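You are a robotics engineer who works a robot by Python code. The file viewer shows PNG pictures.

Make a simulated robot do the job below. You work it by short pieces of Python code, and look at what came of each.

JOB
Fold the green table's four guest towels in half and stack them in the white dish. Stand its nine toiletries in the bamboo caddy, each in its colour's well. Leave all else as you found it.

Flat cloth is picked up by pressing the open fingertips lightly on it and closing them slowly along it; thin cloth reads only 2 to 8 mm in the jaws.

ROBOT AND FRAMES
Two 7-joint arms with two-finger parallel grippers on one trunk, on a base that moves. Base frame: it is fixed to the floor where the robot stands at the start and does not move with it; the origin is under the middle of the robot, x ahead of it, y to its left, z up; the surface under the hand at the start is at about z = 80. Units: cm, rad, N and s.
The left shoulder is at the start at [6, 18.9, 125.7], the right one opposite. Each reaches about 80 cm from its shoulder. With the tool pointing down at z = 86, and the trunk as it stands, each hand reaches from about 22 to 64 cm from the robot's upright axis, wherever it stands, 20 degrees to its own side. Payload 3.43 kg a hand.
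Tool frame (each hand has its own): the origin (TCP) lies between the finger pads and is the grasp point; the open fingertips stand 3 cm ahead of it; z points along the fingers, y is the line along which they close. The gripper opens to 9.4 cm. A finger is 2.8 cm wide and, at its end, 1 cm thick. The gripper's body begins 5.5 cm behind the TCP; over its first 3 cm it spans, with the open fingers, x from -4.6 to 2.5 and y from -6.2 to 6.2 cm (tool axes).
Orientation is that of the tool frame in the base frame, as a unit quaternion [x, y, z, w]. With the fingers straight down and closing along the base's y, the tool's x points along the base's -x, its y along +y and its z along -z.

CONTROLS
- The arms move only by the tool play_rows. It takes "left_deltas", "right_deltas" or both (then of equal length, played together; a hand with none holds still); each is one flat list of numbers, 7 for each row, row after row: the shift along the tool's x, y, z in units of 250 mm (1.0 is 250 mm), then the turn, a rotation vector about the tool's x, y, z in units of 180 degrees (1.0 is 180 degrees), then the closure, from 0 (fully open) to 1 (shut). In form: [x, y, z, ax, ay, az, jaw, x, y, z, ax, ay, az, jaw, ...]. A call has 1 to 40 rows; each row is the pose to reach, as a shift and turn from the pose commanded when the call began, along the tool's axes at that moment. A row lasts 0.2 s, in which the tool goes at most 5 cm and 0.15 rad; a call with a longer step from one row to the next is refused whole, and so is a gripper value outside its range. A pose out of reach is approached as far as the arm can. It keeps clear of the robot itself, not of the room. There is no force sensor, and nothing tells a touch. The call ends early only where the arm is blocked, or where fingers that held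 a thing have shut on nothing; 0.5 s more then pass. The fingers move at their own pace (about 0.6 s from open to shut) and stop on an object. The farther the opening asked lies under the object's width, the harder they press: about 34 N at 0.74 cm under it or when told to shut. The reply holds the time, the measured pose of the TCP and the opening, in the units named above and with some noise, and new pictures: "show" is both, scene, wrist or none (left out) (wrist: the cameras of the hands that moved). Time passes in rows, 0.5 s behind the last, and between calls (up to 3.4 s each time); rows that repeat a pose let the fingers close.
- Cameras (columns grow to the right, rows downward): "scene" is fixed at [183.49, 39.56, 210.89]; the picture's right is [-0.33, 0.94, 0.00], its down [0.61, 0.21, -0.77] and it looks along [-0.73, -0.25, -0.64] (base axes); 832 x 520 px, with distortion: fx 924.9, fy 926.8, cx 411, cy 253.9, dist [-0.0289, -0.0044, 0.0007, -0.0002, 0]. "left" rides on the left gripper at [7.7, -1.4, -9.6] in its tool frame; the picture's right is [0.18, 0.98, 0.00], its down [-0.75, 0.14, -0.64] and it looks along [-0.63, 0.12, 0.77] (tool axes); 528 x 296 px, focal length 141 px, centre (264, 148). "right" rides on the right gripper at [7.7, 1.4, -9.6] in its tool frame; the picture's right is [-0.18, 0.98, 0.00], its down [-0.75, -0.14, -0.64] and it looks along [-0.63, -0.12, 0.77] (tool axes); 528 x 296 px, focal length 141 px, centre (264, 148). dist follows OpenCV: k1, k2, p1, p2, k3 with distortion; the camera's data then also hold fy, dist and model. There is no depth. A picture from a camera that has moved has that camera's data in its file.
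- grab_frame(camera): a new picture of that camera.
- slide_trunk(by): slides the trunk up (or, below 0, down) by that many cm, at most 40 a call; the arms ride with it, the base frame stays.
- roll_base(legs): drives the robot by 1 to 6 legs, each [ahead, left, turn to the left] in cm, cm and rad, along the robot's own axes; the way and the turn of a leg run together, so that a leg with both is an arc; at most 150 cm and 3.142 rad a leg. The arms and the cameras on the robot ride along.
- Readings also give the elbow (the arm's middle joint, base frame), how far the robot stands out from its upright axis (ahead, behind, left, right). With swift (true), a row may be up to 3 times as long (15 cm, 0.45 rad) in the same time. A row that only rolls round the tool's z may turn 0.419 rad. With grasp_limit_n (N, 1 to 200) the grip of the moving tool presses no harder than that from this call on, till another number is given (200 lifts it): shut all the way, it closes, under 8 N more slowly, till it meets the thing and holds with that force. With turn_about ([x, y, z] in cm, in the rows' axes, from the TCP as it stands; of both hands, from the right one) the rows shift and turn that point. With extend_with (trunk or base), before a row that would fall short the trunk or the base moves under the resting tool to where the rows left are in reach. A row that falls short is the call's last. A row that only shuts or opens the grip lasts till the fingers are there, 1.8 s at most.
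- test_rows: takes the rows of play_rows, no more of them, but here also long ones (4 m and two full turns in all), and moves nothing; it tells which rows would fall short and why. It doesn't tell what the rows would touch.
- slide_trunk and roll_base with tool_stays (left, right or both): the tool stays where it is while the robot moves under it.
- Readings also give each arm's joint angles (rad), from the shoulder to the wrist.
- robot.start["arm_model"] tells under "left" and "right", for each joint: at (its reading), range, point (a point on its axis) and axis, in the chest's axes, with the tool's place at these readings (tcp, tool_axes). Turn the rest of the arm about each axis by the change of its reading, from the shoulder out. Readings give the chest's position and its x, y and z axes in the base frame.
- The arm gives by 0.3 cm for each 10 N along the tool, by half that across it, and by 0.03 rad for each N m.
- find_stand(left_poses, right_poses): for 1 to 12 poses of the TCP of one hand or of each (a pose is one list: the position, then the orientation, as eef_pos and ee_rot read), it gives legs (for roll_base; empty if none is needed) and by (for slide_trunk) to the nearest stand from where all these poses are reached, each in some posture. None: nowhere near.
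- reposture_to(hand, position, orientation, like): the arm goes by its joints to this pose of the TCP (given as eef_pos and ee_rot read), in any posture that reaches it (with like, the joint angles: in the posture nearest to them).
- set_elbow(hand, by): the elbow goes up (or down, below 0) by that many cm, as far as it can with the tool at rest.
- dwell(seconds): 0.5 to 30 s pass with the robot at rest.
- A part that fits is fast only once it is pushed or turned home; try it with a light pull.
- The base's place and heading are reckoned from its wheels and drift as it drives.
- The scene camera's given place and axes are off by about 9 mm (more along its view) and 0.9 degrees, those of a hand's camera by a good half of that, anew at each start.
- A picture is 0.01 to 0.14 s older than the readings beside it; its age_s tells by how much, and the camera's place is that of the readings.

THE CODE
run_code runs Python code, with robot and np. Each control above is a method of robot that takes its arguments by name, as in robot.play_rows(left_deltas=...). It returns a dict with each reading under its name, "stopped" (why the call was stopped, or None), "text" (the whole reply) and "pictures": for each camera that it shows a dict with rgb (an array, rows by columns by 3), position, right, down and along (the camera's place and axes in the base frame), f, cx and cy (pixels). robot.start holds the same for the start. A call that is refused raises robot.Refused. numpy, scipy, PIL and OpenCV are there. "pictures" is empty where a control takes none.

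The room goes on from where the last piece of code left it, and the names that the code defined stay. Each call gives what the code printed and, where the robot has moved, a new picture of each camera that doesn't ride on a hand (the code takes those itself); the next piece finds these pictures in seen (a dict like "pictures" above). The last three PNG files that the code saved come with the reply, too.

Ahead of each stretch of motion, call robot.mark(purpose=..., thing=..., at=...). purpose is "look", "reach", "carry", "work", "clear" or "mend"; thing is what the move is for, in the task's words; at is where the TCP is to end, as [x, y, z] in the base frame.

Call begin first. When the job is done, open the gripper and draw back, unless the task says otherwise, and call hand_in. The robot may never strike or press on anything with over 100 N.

Request:
begin()

```text
The code runs in /workdir/runs/start0.
clock: 0.0
left_eef_pos: [43.96, -4.06, 99.64]
left_ee_rot: [0.001, 1.0, 0.0, 0.0]
left_gripper_width: 9.4
left_joint angles: [-0.543, 0.777, 0.312, 1.492, 0.0, 0.559, 0.539]
left_elbow: [29.0, 5.0, 141.3]
right_eef_pos: [27.07, -31.59, 102.7]
right_ee_rot: [-0.001, 1.0, -0.001, 0.003]
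right_gripper_width: 9.4
right_joint angles: [0.543, 0.152, 0.686, 2.143, 0.005, 0.155, -0.548]
right_elbow: [20.1, -27.39, 149.41]
trunk travel left (down, up): [-82.9, 16.1]
robot x, y, heading: [0.33, -0.09, -0.0]
stands out: [50.0, 23.0, 28.0, 38.0]
chest position: [0.17, -0.14, 125.67]
chest axes: [[1.0, 0.0, -0.0014], [0.0, 1.0, 0.0011], [0.0014, -0.0011, 1.0]]
at 0 s; pictures: scene
```

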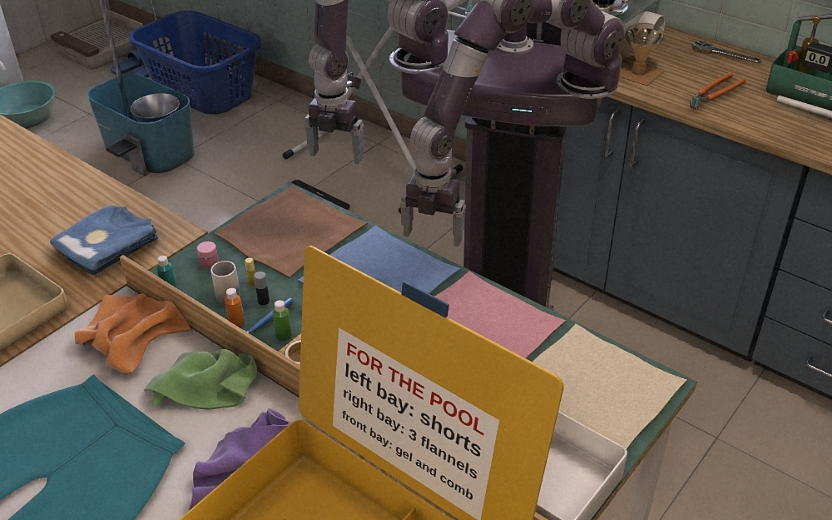

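```python
from PIL import Image
import json
print(robot.start.keys())
for k,v in robot.start.items():
    if k not in('pictures','text'): print(k,v)
def save(p,name,scale=1):
    im=Image.fromarray(p['rgb'])
    if scale!=1: im=im.resize((int(im.width*scale),int(im.height*scale)),Image.LANCZOS)
    im.save(name)
P={}
for c in ['scene','left','right']:
    r=robot.grab_frame(camera=c)
    p=r['pictures'][c]; P[c]=p
    print(c,{k:v for k,v in p.items() if k!='rgb'})
    save(p,c+'0.png',2 if c=='scene' else 3)
```

```text
dict_keys(['stopped', 'text', 'clock', 'left_eef_pos', 'left_ee_rot', 'left_gripper_width', 'left_joint angles', 'left_elbow', 'right_eef_pos', 'right_ee_rot', 'right_gripper_width', 'right_joint angles', 'right_elbow', 'trunk travel left (down, up)', 'robot x, y, heading', 'stands out', 'chest position', 'chest axes', 'pictures', 'arm_model'])
stopped None
clock 0.0
left_eef_pos [43.96, -4.06, 99.64]
left_ee_rot [0.001, 1.0, 0.0, 0.0]
left_gripper_width 9.4
left_joint angles [-0.543, 0.777, 0.312, 1.492, 0.0, 0.559, 0.539]
left_elbow [29.0, 5.0, 141.3]
right_eef_pos [27.07, -31.59, 102.7]
right_ee_rot [-0.001, 1.0, -0.001, 0.003]
right_gripper_width 9.4
right_joint angles [0.543, 0.152, 0.686, 2.143, 0.005, 0.155, -0.548]
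right_elbow [20.1, -27.39, 149.41]
trunk travel left (down, up) [-82.9, 16.1]
robot x, y, heading [0.33, -0.09, -0.0]
stands out [50.0, 23.0, 28.0, 38.0]
chest position [0.17, -0.14, 125.67]
chest axes [[1.0, 0.0, -0.0014], [0.0, 1.0, 0.0011], [0.0014, -0.0011, 1.0]]
arm_model {'left': {'at': [-0.54262, 0.77685, 0.31206, 1.49138, 0.00087, 0.55868, 0.54], 'range': [[-2.25147, 2.25147], [-0.31416, 2.70526], [-0.45379, 1.65806], [0.03491, 2.56563], [-2.86234, 2.86234], [-2.00713, 0.95993], [-3.00197, 3.00197]], 'point': [[5.84, 19.01, -9.97], [5.82, 19.03, 0.03], [15.34, 13.29, 11.37], [28.76, 5.2, 15.68], [35.22, 1.3, 10.21], [43.63, -3.77, -5.34], [43.65, -3.79, -12.34]], 'axis': [[-0.0014, 0.0011, 1.0], [0.5164, 0.8563, -0.0002], [0.5164, 0.8563, -0.0002], [0.5164, 0.8563, -0.0002], [-0.4569, 0.2758, 0.8457], [0.5158, 0.8567, -0.0007], [-0.0032, 0.0028, 1.0]], 'slides': [False, False, False, False, False, False, False], 'tcp': [43.69, -3.83, -25.84], 'tool_axes': [[-1.0, 0.0019, -0.0032], [0.0019, 1.0, -0.0028], [0.0032, -0.0028, -1.0]]}, 'right': {'at': [0.54192, 0.15132, 0.68591, 2.14239, 0.00454, 0.15464, -0.54768], 'range': [[-2.25147, 2.25147], [-0.31416, 2.70526], [-0.45379, 1.65806], [0.03491, 2.56563], [-2.86234, 2.86234], [-2.00713, 0.95993], [-3.00197, 3.00197]], 'point': [[5.84, -18.75, -9.93], [5.82, -18.74, 0.07], [7.85, -19.96, 15.77], [19.93, -27.23, 23.85], [24.07, -29.72, 15.87], [26.64, -31.27, -2.27], [26.69, -31.3, -9.27]], 'axis': [[0.0014, -0.0011, -1.0], [0.5158, 0.8567, -0.0002], [0.5158, 0.8567, -0.0002], [0.5158, 0.8567, -0.0002], [0.1395, -0.0843, -0.9866], [0.5196, 0.8544, 0.0005], [0.0079, -0.0043, -1.0]], 'slides': [False, False, False, False, False, False, False], 'tcp': [26.8, -31.36, -22.77], 'tool_axes': [[-1.0, -0.0014, -0.0079], [-0.0014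, 1.0, -0.0043], [0.0079, -0.0043, -1.0]]}}
scene {'position': array([183.49,  39.56, 210.89]), 'right': array([-0.3276,  0.9448,  0.    ]), 'down': array([ 0.6053,  0.2099, -0.7678]), 'along': array([-0.7255, -0.2515, -0.6407]), 'f': 924.9, 'cx': 411.0, 'cy': 253.9, 'fy': 926.8, 'dist': array([-0.0289, -0.0044,  0.0007, -0.0002,  0.    ]), 'model': 'radial', 'age_s': 0.05}
left {'position': array([ 36.4 ,  -5.42, 109.27]), 'right': array([-0.1814,  0.9835, -0.0013]), 'down': array([0.7548, 0.1401, 0.6409]), 'along': array([ 0.6304,  0.1153, -0.7677]), 'f': 140.9, 'cx': 264.0, 'cy': 148.0, 'age_s': 0.034}
right {'position': array([ 19.4 , -30.15, 112.32]), 'right': array([ 0.1837,  0.983 , -0.0022]), 'down': array([ 0.7513, -0.1389,  0.6453]), 'along': array([ 0.6339, -0.1202, -0.764 ]), 'f': 140.9, 'cx': 264.0, 'cy': 148.0, 'age_s': 0.052}
at 0 s; pictures: scene0.png, left0.png, right0.png
```

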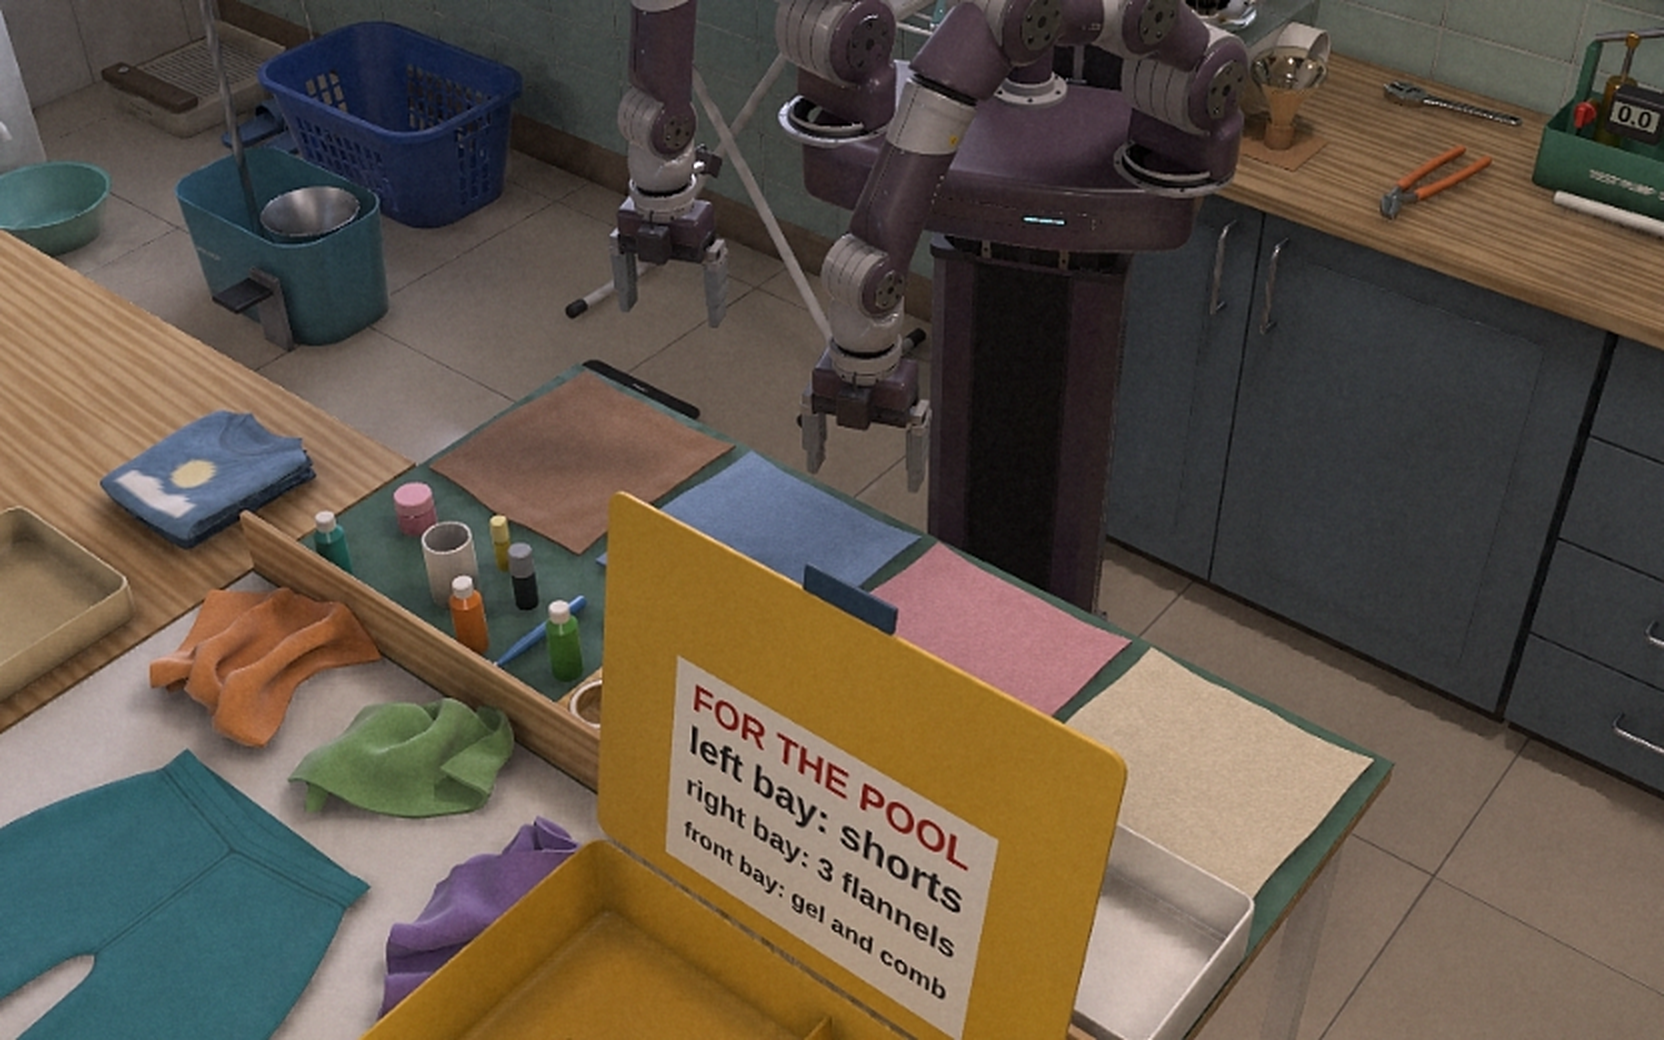

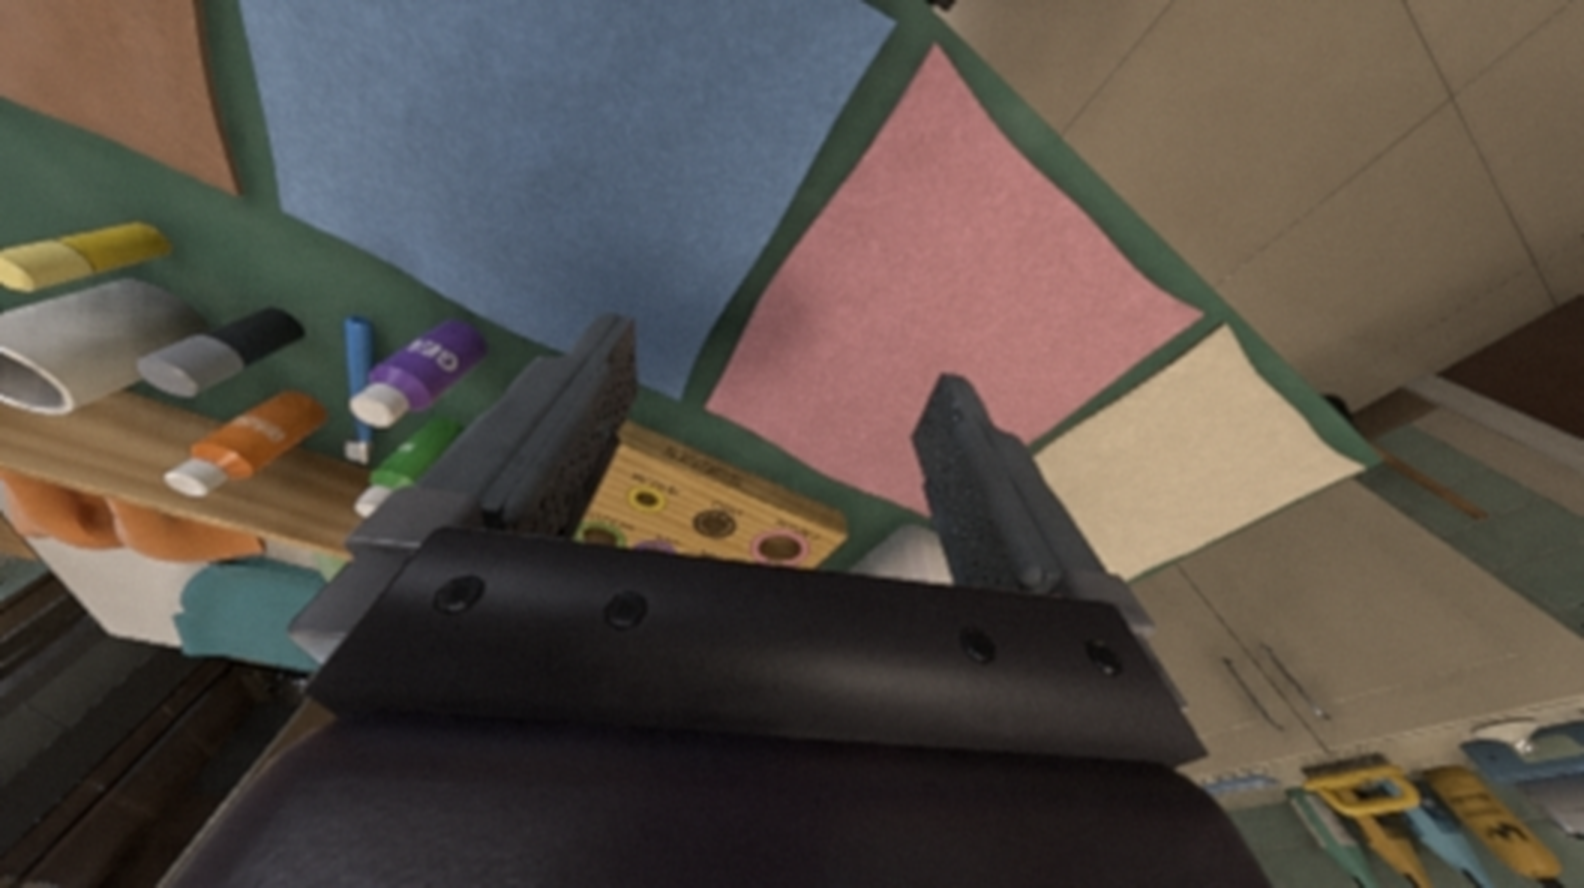

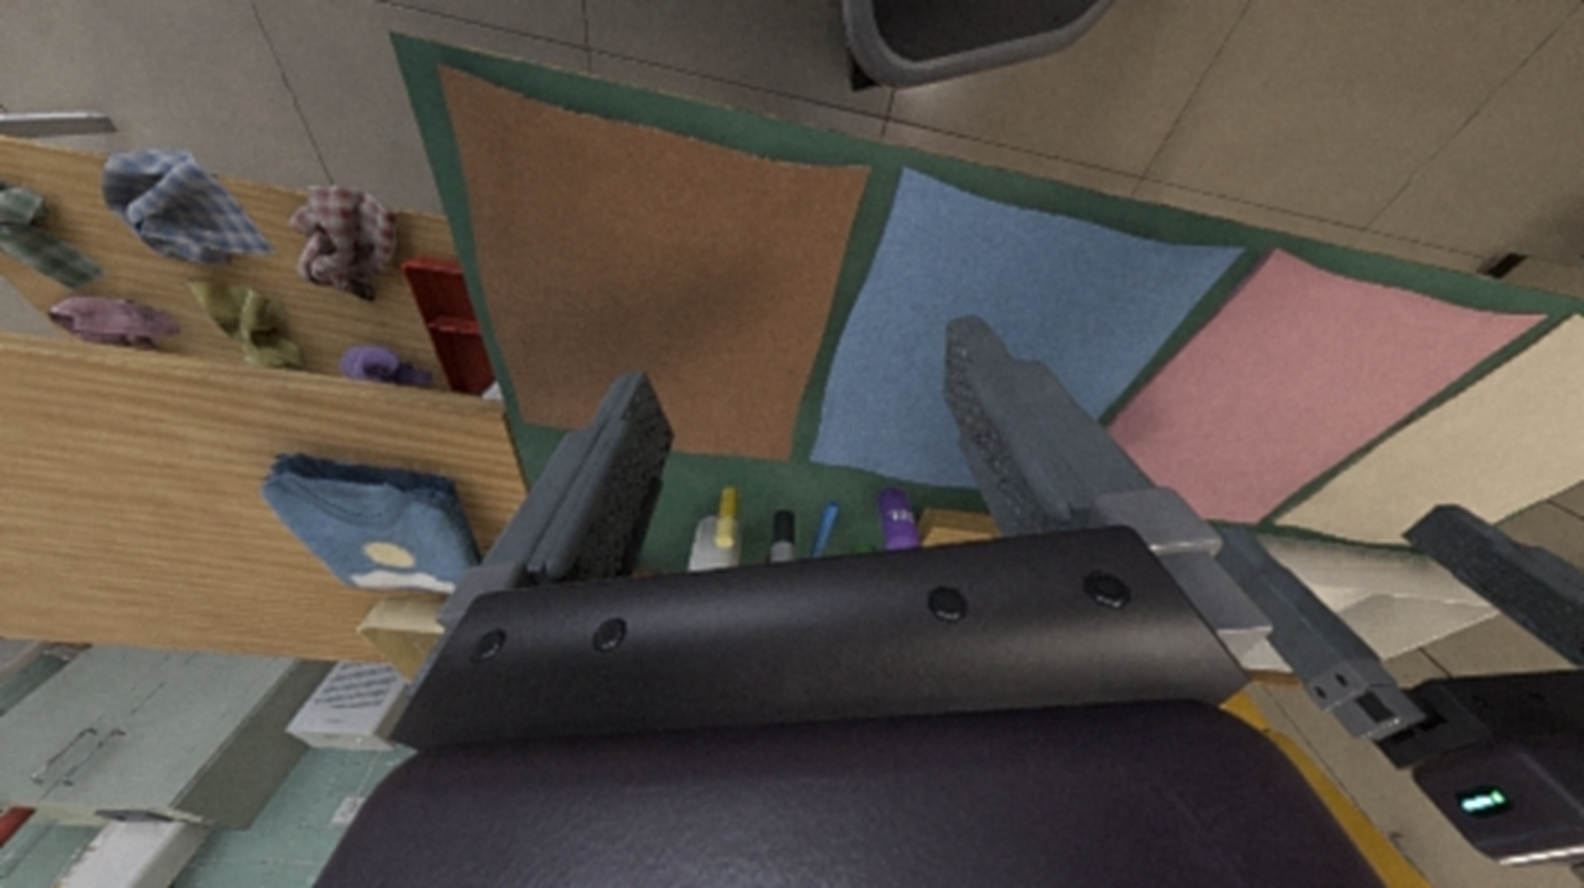

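```python
import cv2
from scipy.spatial.transform import Rotation as Rot
def proj(p,X):
    X=np.asarray(X,float); d=X-p['position']
    x=d@p['right']; y=d@p['down']; z=d@p['along']
    x=x/z;y=y/z
    if 'dist' in p:
        k1,k2,p1,p2,k3=p['dist']; r2=x*x+y*y
        s=1+k1*r2+k2*r2*r2+k3*r2**3
        x,y=x*s+2*p1*x*y+p2*(r2+2*x*x), y*s+p1*(r2+2*y*y)+2*p2*x*y
    u=p['f']*x+p['cx']; v=p.get('fy',p['f'])*y+p['cy']
    u=np.where(z>0,u,-1e4); v=np.where(z>0,v,-1e4)
    return np.stack([u,v],-1)
def ray(p,u,v):
    x=(u-p['cx'])/p['f']; y=(v-p['cy'])/p.get('fy',p['f'])
    if 'dist' in p:
        o=cv2.undistortPoints(np.array([[[x,y]]],float),np.eye(3),np.array(p['dist']))
        x,y=o[0,0]
    d=p['right']*x+p['down']*y+p['along']
    return d/np.linalg.norm(d)
def bp(p,u,v,z=80):
    d=ray(p,u,v); t=(z-p['position'][2])/d[2]
    return p['position']+t*d
def tri(obs):
    A=np.zeros((3,3));b=np.zeros(3)
    for p,u,v in obs:
        d=ray(p,u,v);M=np.eye(3)-np.outer(d,d);A+=M;b+=M@p['position']
    X=np.linalg.solve(A,b)
    return X,[np.round(proj(p,X)-[u,v],1).tolist() for p,u,v in obs]
def topdown(p,name=None,z=80,xr=(10,90),yr=(-65,65),s=11,grid=10):
    # picture: up = +x, left = +y
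    xs=np.arange(xr[1],xr[0],-1/s); ys=np.arange(yr[1],yr[0],-1/s)
    Y,X=np.meshgrid(ys,xs)
    uv=proj(p,np.stack([X,Y,np.full_like(X,z)],-1)).astype(np.float32)
    im=cv2.remap(p['rgb'],uv[...,0],uv[...,1],cv2.INTER_CUBIC)
    if grid:
        ov=im.copy()
        for x in np.arange(np.ceil(xr[0]/grid)*grid,xr[1],grid):
            r=int(round((xr[1]-x)*s)); cv2.line(ov,(0,r),(im.shape[1],r),(255,255,0),1); cv2.putText(im,'%g'%x,(2,r-2),0,0.45,(255,255,255),1);cv2.putText(ov,'%g'%x,(2,r-2),0,0.45,(255,255,255),1)
        for y in np.arange(np.ceil(yr[0]/grid)*grid,yr[1],grid):
            c=int(round((yr[1]-y)*s)); cv2.line(ov,(c,0),(c,im.shape[0]),(255,255,0),1); cv2.putText(im,'%g'%y,(c+2,12),0,0.45,(255,255,255),1);cv2.putText(ov,'%g'%y,(c+2,12),0,0.45,(255,255,255),1)
        im=cv2.addWeighted(im,0.65,ov,0.35,0)
    if name: Image.fromarray(im).save(name)
    return im
for c in P: topdown(P[c],'td_'+c+'.png')
```

```text
at 0 s; pictures: td_scene.png, td_left.png, td_right.png
```

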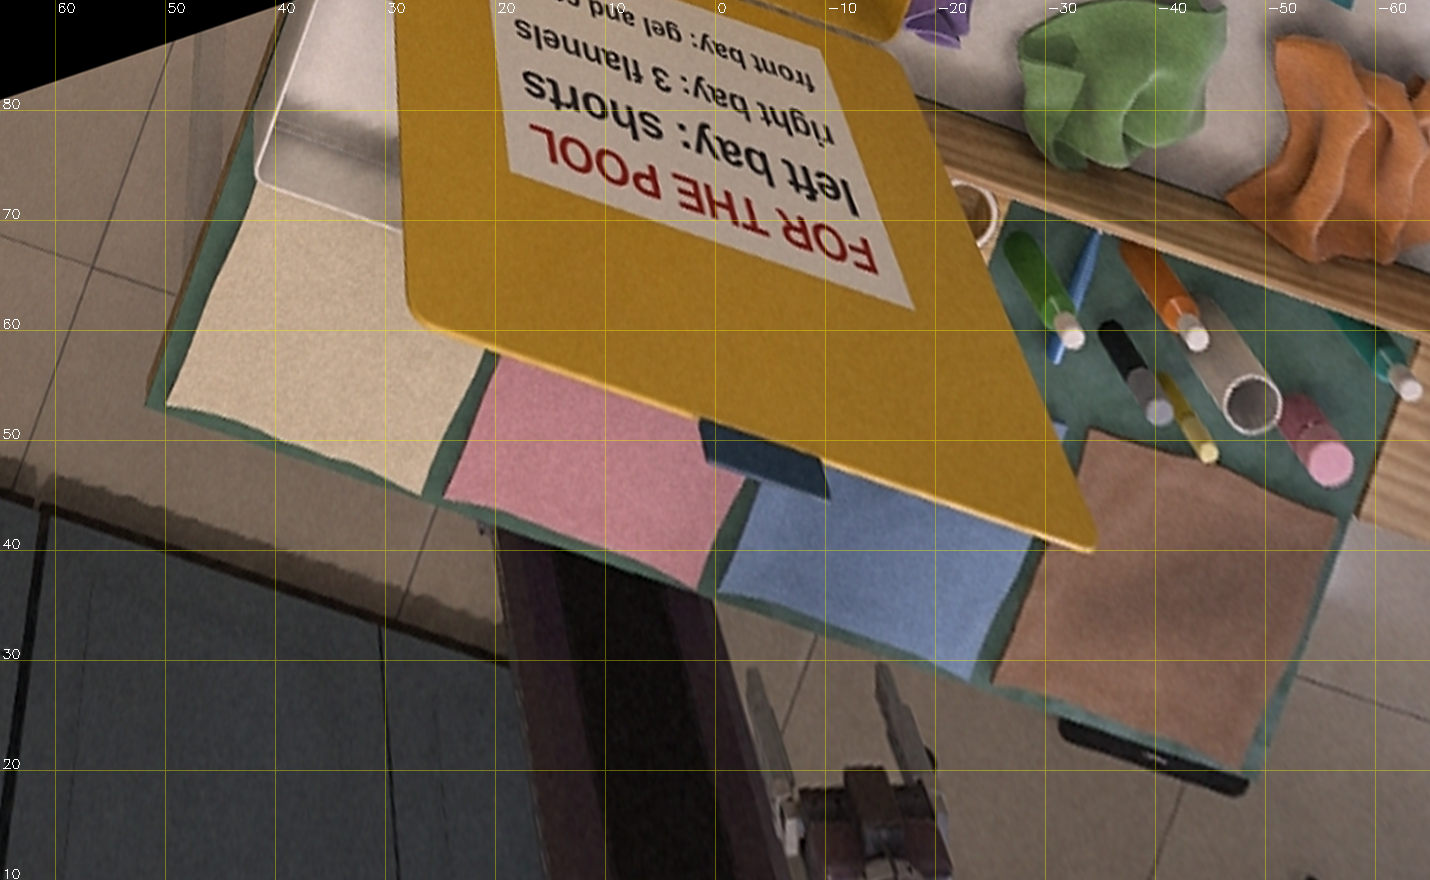

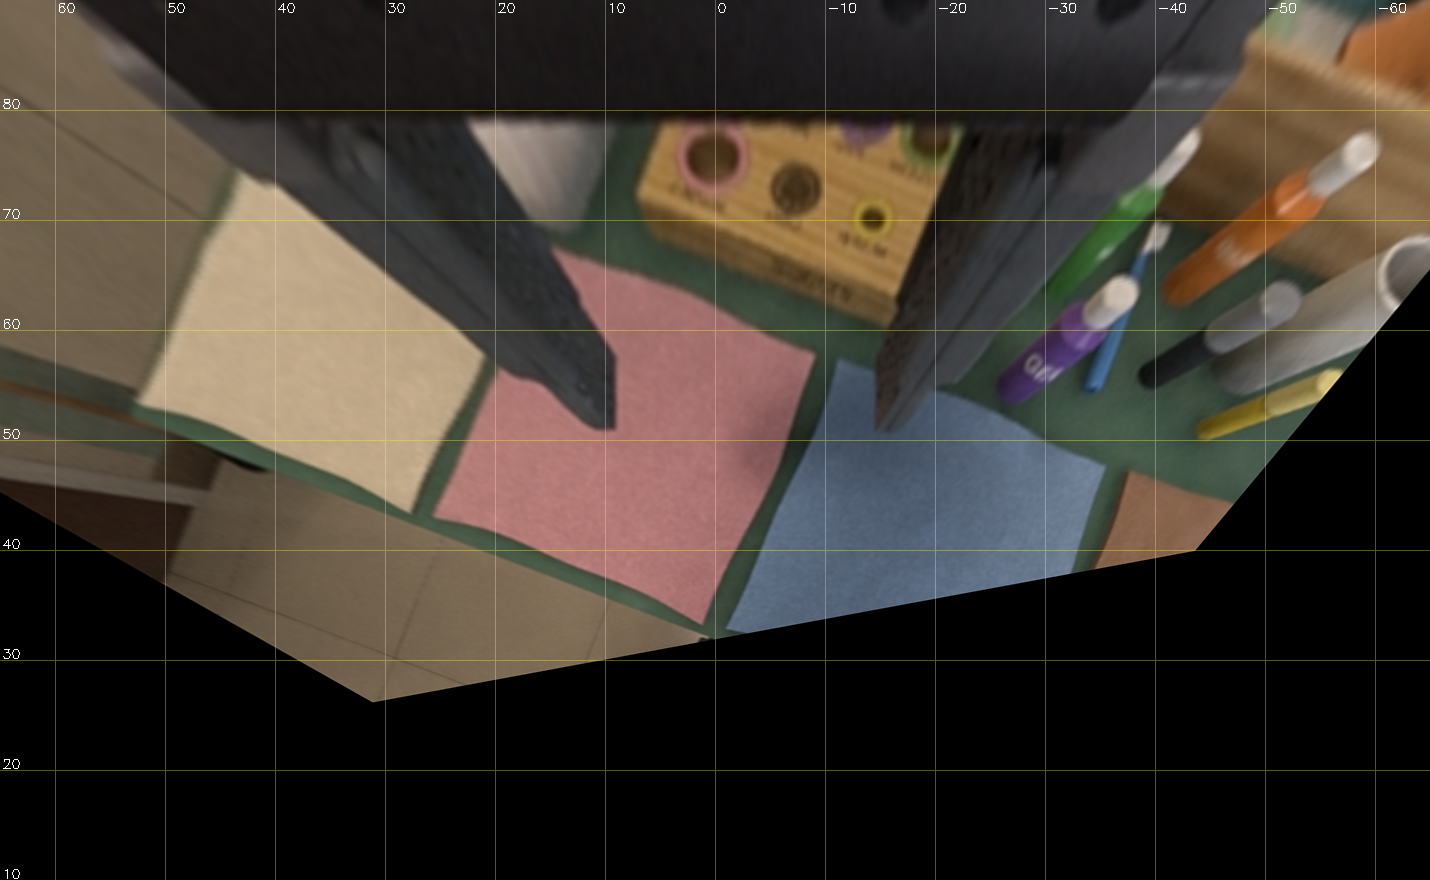

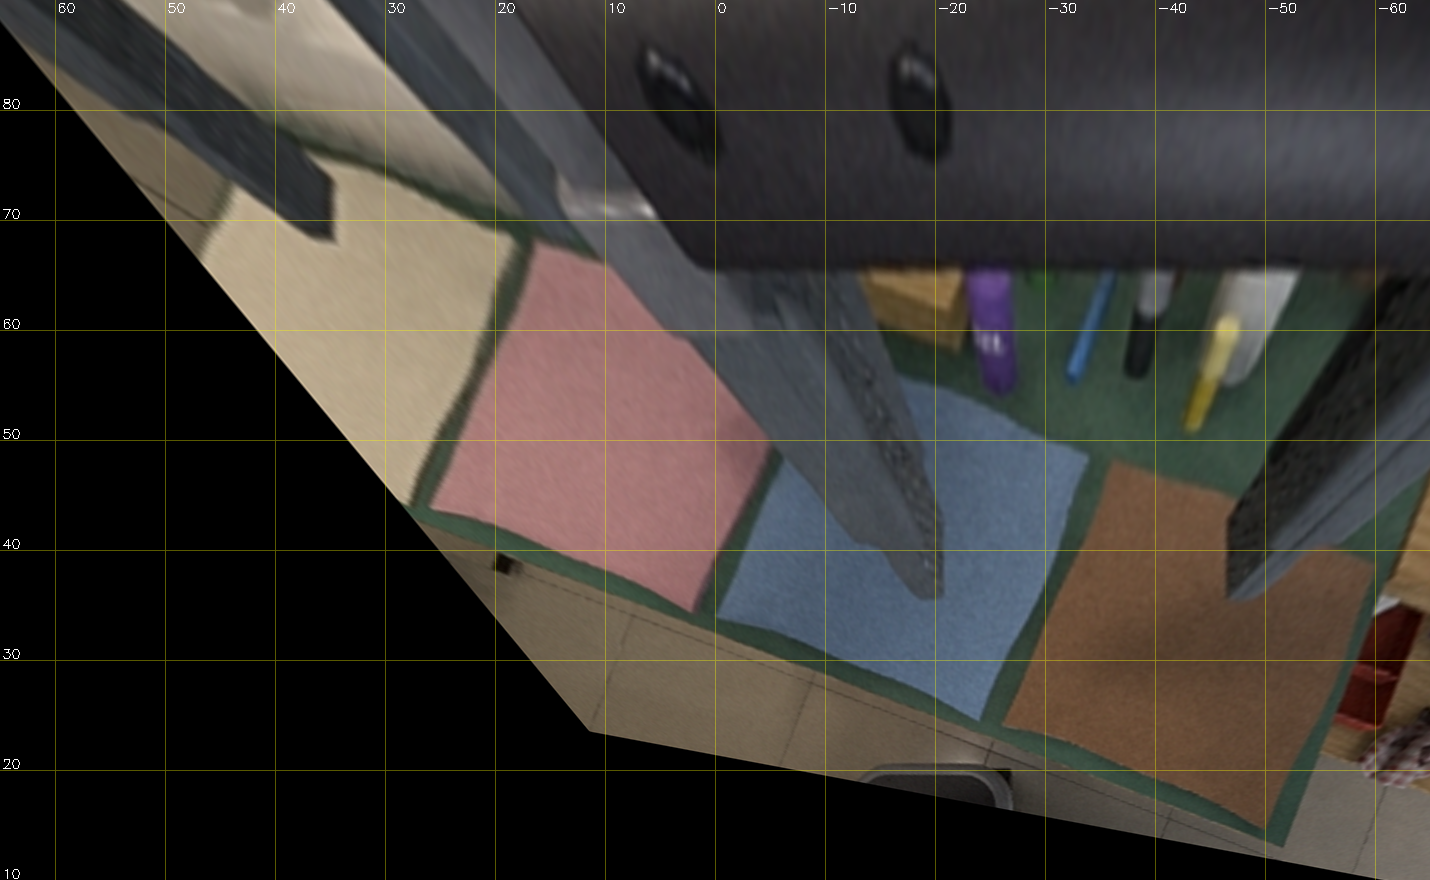

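```python
def grab(c,n=6):
    ps=[robot.grab_frame(camera=c)['pictures'][c] for _ in range(n)]
    p=dict(ps[-1]); p['rgb']=np.mean([q['rgb'].astype(float) for q in ps],0).round().astype(np.uint8)
    for k in('position','right','down','along'): p[k]=np.mean([q[k] for q in ps],0)
    return p
P0={c:grab(c) for c in ['scene','left','right']}
S,L,R=P0['scene'],P0['left'],P0['right']
def s2(u,v): return ((u+.5)/2-.5,(v+.5)/2-.5)
def s3(u,v): return ((u+.5)/3-.5,(v+.5)/3-.5)
pts={
 'pinkNR':[(S,*s2(937,543)),(L,*s3(936,42)),(R,*s3(1277,248))],
 'pinkNL':[(S,*s2(1132,643)),(L,*s3(1205,314)),(R,*s3(1549,316))],
 'blueNL':[(S,*s2(921,538)),(L,*s3(896,21)),(R,*s3(1247,247))],
 'beigeNR':[(S,*s2(1152,648)),(L,*s3(1227,323)),(R,*s3(1578,317))],
 'beigeNL':[(S,*s2(1374,760)),(L,*s3(1367,467))],
 'brownFL':[(S,*s2(580,553)),(L,*s3(240,195)),(R,*s3(789,460))],
 'blueFR':[(S,*s2(596,562)),(L,*s3(281,210)),(R,*s3(810,460))],
 'blueNR':[(S,*s2(750,451)),(R,*s3(904,168))],
 'brownNL':[(S,*s2(736,447)),(R,*s3(869,167))],
 'brownNR':[(S,*s2(589,371)),(R,*s3(440,65))],
 'tableNR':[(S,*s2(581,364)),(R,*s3(390,32))],
 'tableNL':[(S,*s2(1393,765)),(L,*s3(1382,460))],
 'blk':[(L,*s3(942,5)),(R,*s3(1503,265))],
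}
for k,o in pts.items():
    X,e=tri(o); print(k,X.round(1),e, tri(o[1:])[0].round(1) if len(o)==3 else '')
def crop(p,box,name,s=6,gamma=1.0):
    im=p['rgb'][box[1]:box[3],box[0]:box[2]].astype(float)/255
    im=(im**gamma*255).astype(np.uint8)
    im=cv2.resize(im,None,fx=s,fy=s,interpolation=cv2.INTER_CUBIC)
    if name: Image.fromarray(im).save(name)
    return im
crop(S,(130,220,330,380),'a.png',7,0.8)
crop(L,(170,120,330,200),'b.png',9,0.8)
crop(S,(480,320,720,520),'c.png',5,0.8)
```

```text
pinkNR [34.2  1.7 79.2] [[2.8, -4.7], [-1.1, 9.2], [-5.6, -1.5]] [33.5  0.8 81.6]
pinkNL [43.7 25.4 79.9] [[3.6, -3.6], [-4.3, 2.3], [-3.5, -0.7]] [42.9 24.1 81.3]
blueNL [33.8 -0.4 79. ] [[2.2, -4.8], [0.5, 9.7], [-5.8, -1.5]] [33.1 -1.3 81.6]
beigeNR [44.  27.4 80. ] [[3.2, -3.5], [-4.2, 2.5], [-3.2, -1.0]] [43.1 25.7 81.7]
beigeNL [53.1 50.3 80.5] [[2.4, -2.5], [-3.9, -0.2]] 
brownFL [ 48.2 -36.2  79.2] [[-3.7, -7.2], [15.2, 6.4], [-0.5, -1.6]] [ 46.6 -35.7  81.7]
blueFR [ 48.7 -34.1  79. ] [[-4.0, -7.6], [15.5, 6.3], [-0.8, -1.6]] [ 46.9 -33.7  81.8]
blueNR [ 25.1 -23.8  77.5] [[1.9, -0.3], [-1.9, 1.4]] 
brownNL [ 24.6 -26.   77.1] [[1.1, -0.1], [-1.1, 0.8]] 
brownNR [ 14.1 -51.1  75.8] [[-3.5, -2.4], [5.8, -1.4]] 
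tableNR [ 12.2 -53.3  75.2] [[-3.8, -2.8], [7.1, -1.1]] 
tableNL [52.5 52.2 79.9] [[2.2, -2.5], [-3.8, -0.1]] 
blk [32.5 -0.9 92.3] [[16.8, -21.4], [-17.4, 9.4]]
at 0 s; pictures: a.png, b.png, c.png
```

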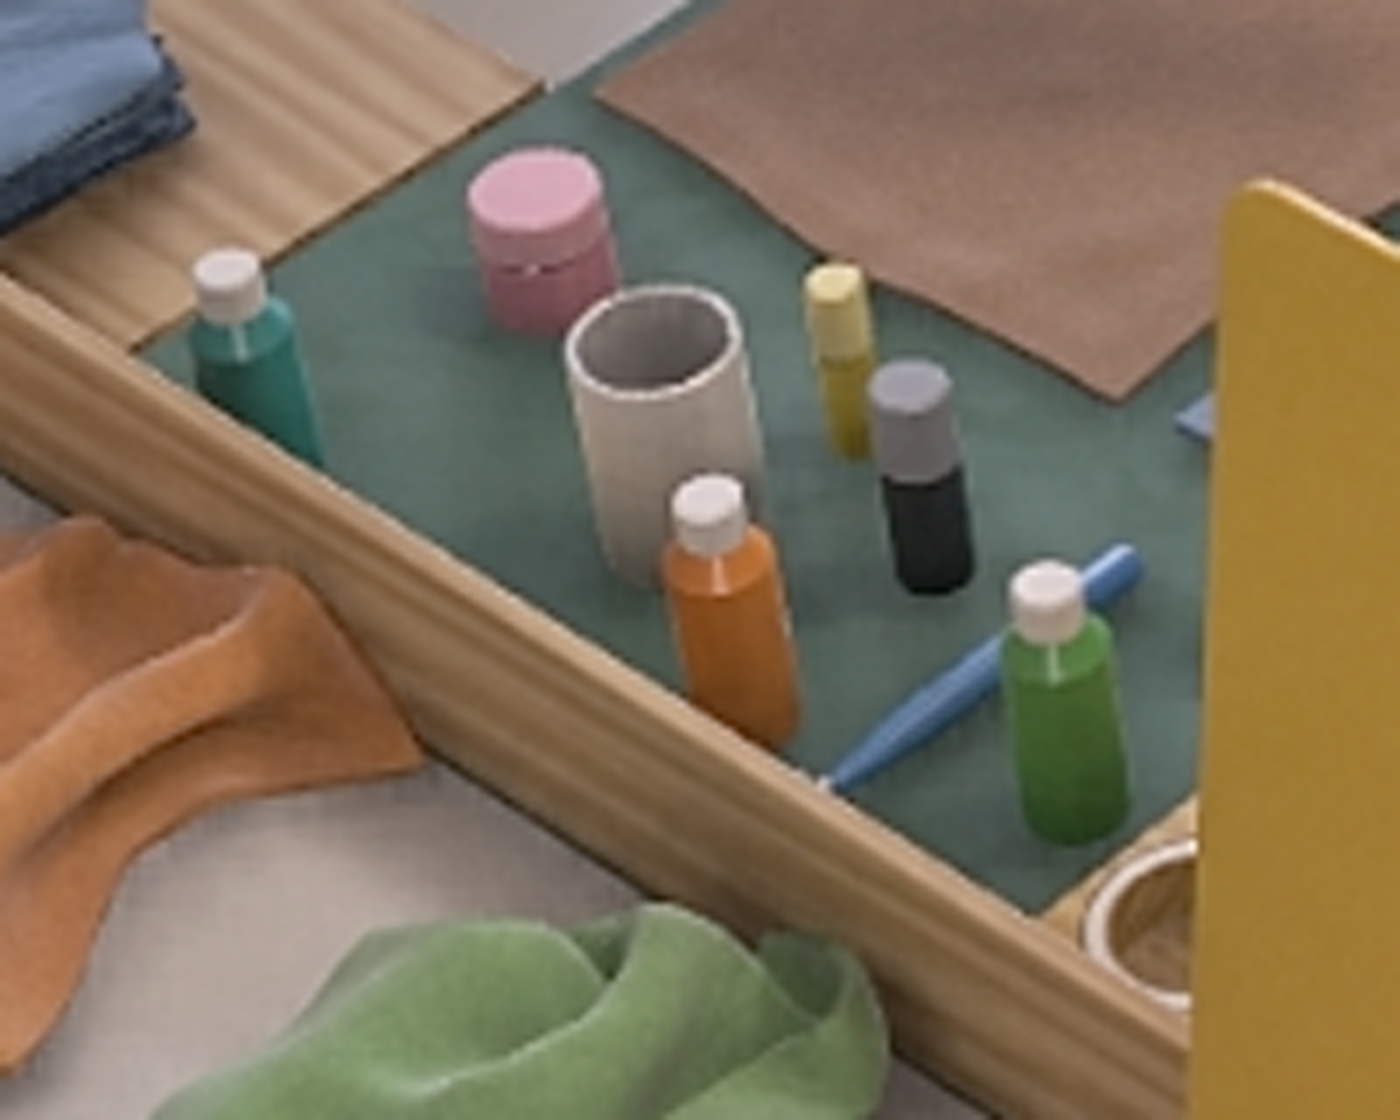

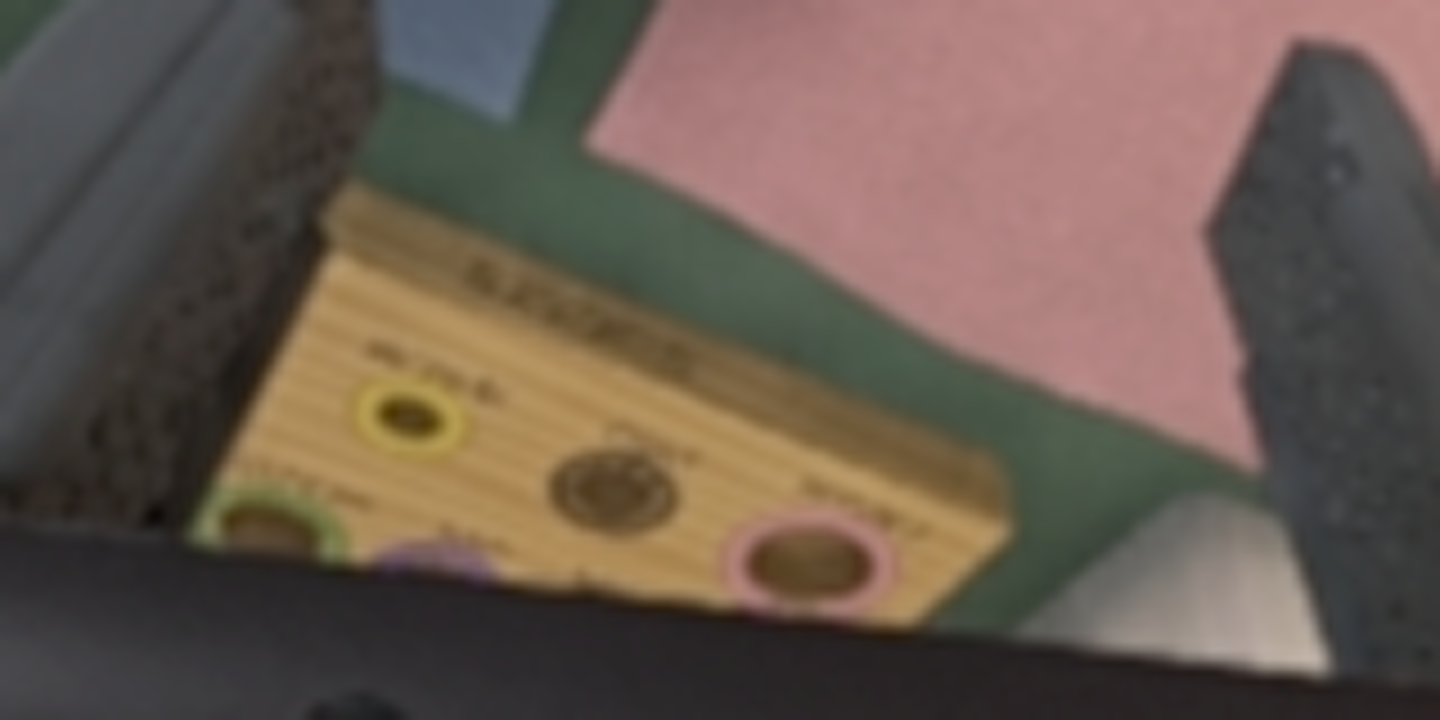

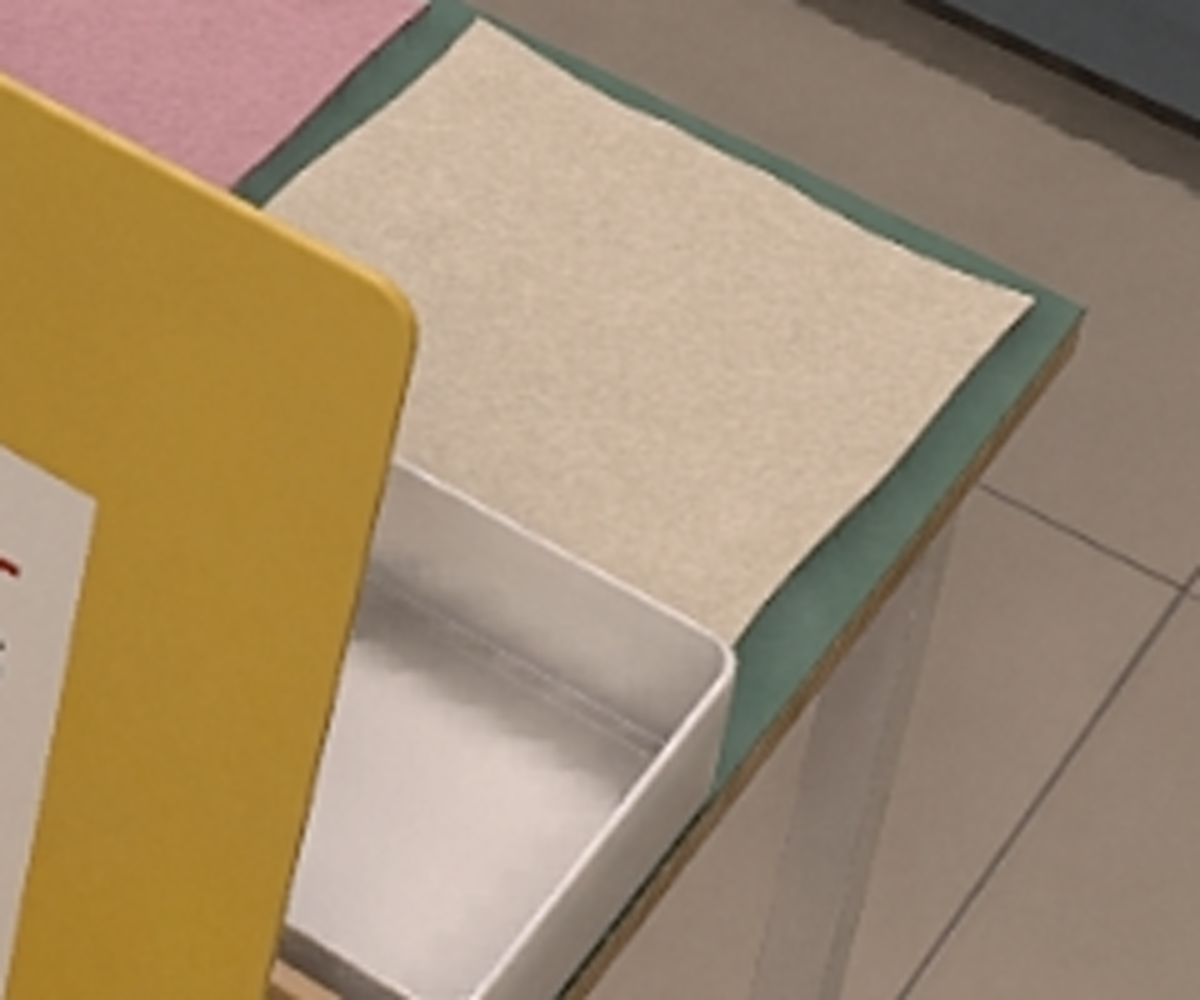

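```python
st=robot.grab_frame(camera='left')
print(st.keys())
def pose(r,h): return np.array(r[h+'_eef_pos'],float),Rot.from_quat(r[h+'_ee_rot'])
def overlay(p,box,Xs,s=8,gamma=0.7,col=(255,0,0)):
    im=crop(p,box,None,s,gamma).copy()
    for X in Xs:
        u,v=proj(p,X); cv2.circle(im,(int(round((u-box[0]+.5)*s-.5)),int(round((v-box[1]+.5)*s-.5))),3,col,-1)
    return im
def fing(r,h,w=9.4):
    t,Rm=pose(r,h)
    return [t+Rm.apply([x,sy*(w/2+dy),z]) for sy in(-1,1) for x,dy,z in[(1.4,0,3),(-1.4,0,3),(0,0,3),(1.4,1,3),(1.4,0,0),(-1.4,0,0)]]
a=overlay(L,(140,90,380,200),fing(robot.start,'left'),6,0.6)
b=overlay(R,(140,90,380,200),fing(robot.start,'right'),6,0.6)
Image.fromarray(np.vstack([a,b])).save('a.png')
Image.fromarray(overlay(S,(290,90,490,260),fing(robot.start,'left')+fing(robot.start,'right'),7)).save('b.png')
for h in('left','right'):
    t,Rm=pose(robot.start,h); p=P0[h]
    print(h,Rm.inv().apply(p['position']-t),Rm.inv().apply([p['right'],p['down'],p['along']]))
```

```text
dict_keys(['stopped', 'text', 'taken', 'pictures'])
left [ 7.55726488 -1.37511726 -9.63      ] [[ 0.18336664  0.98313523  0.0013    ]
 [-0.75451829  0.14160932 -0.6409    ]
 [-0.63016814  0.11656057  0.7677    ]]
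right [ 7.60925787  1.43599054 -9.66871376] [[-0.18565501  0.98263419  0.00134243]
 [-0.75487681 -0.14169198 -0.64050088]
 [-0.62906378 -0.11993093  0.76802902]]
at 0 s; pictures: a.png, b.png
```

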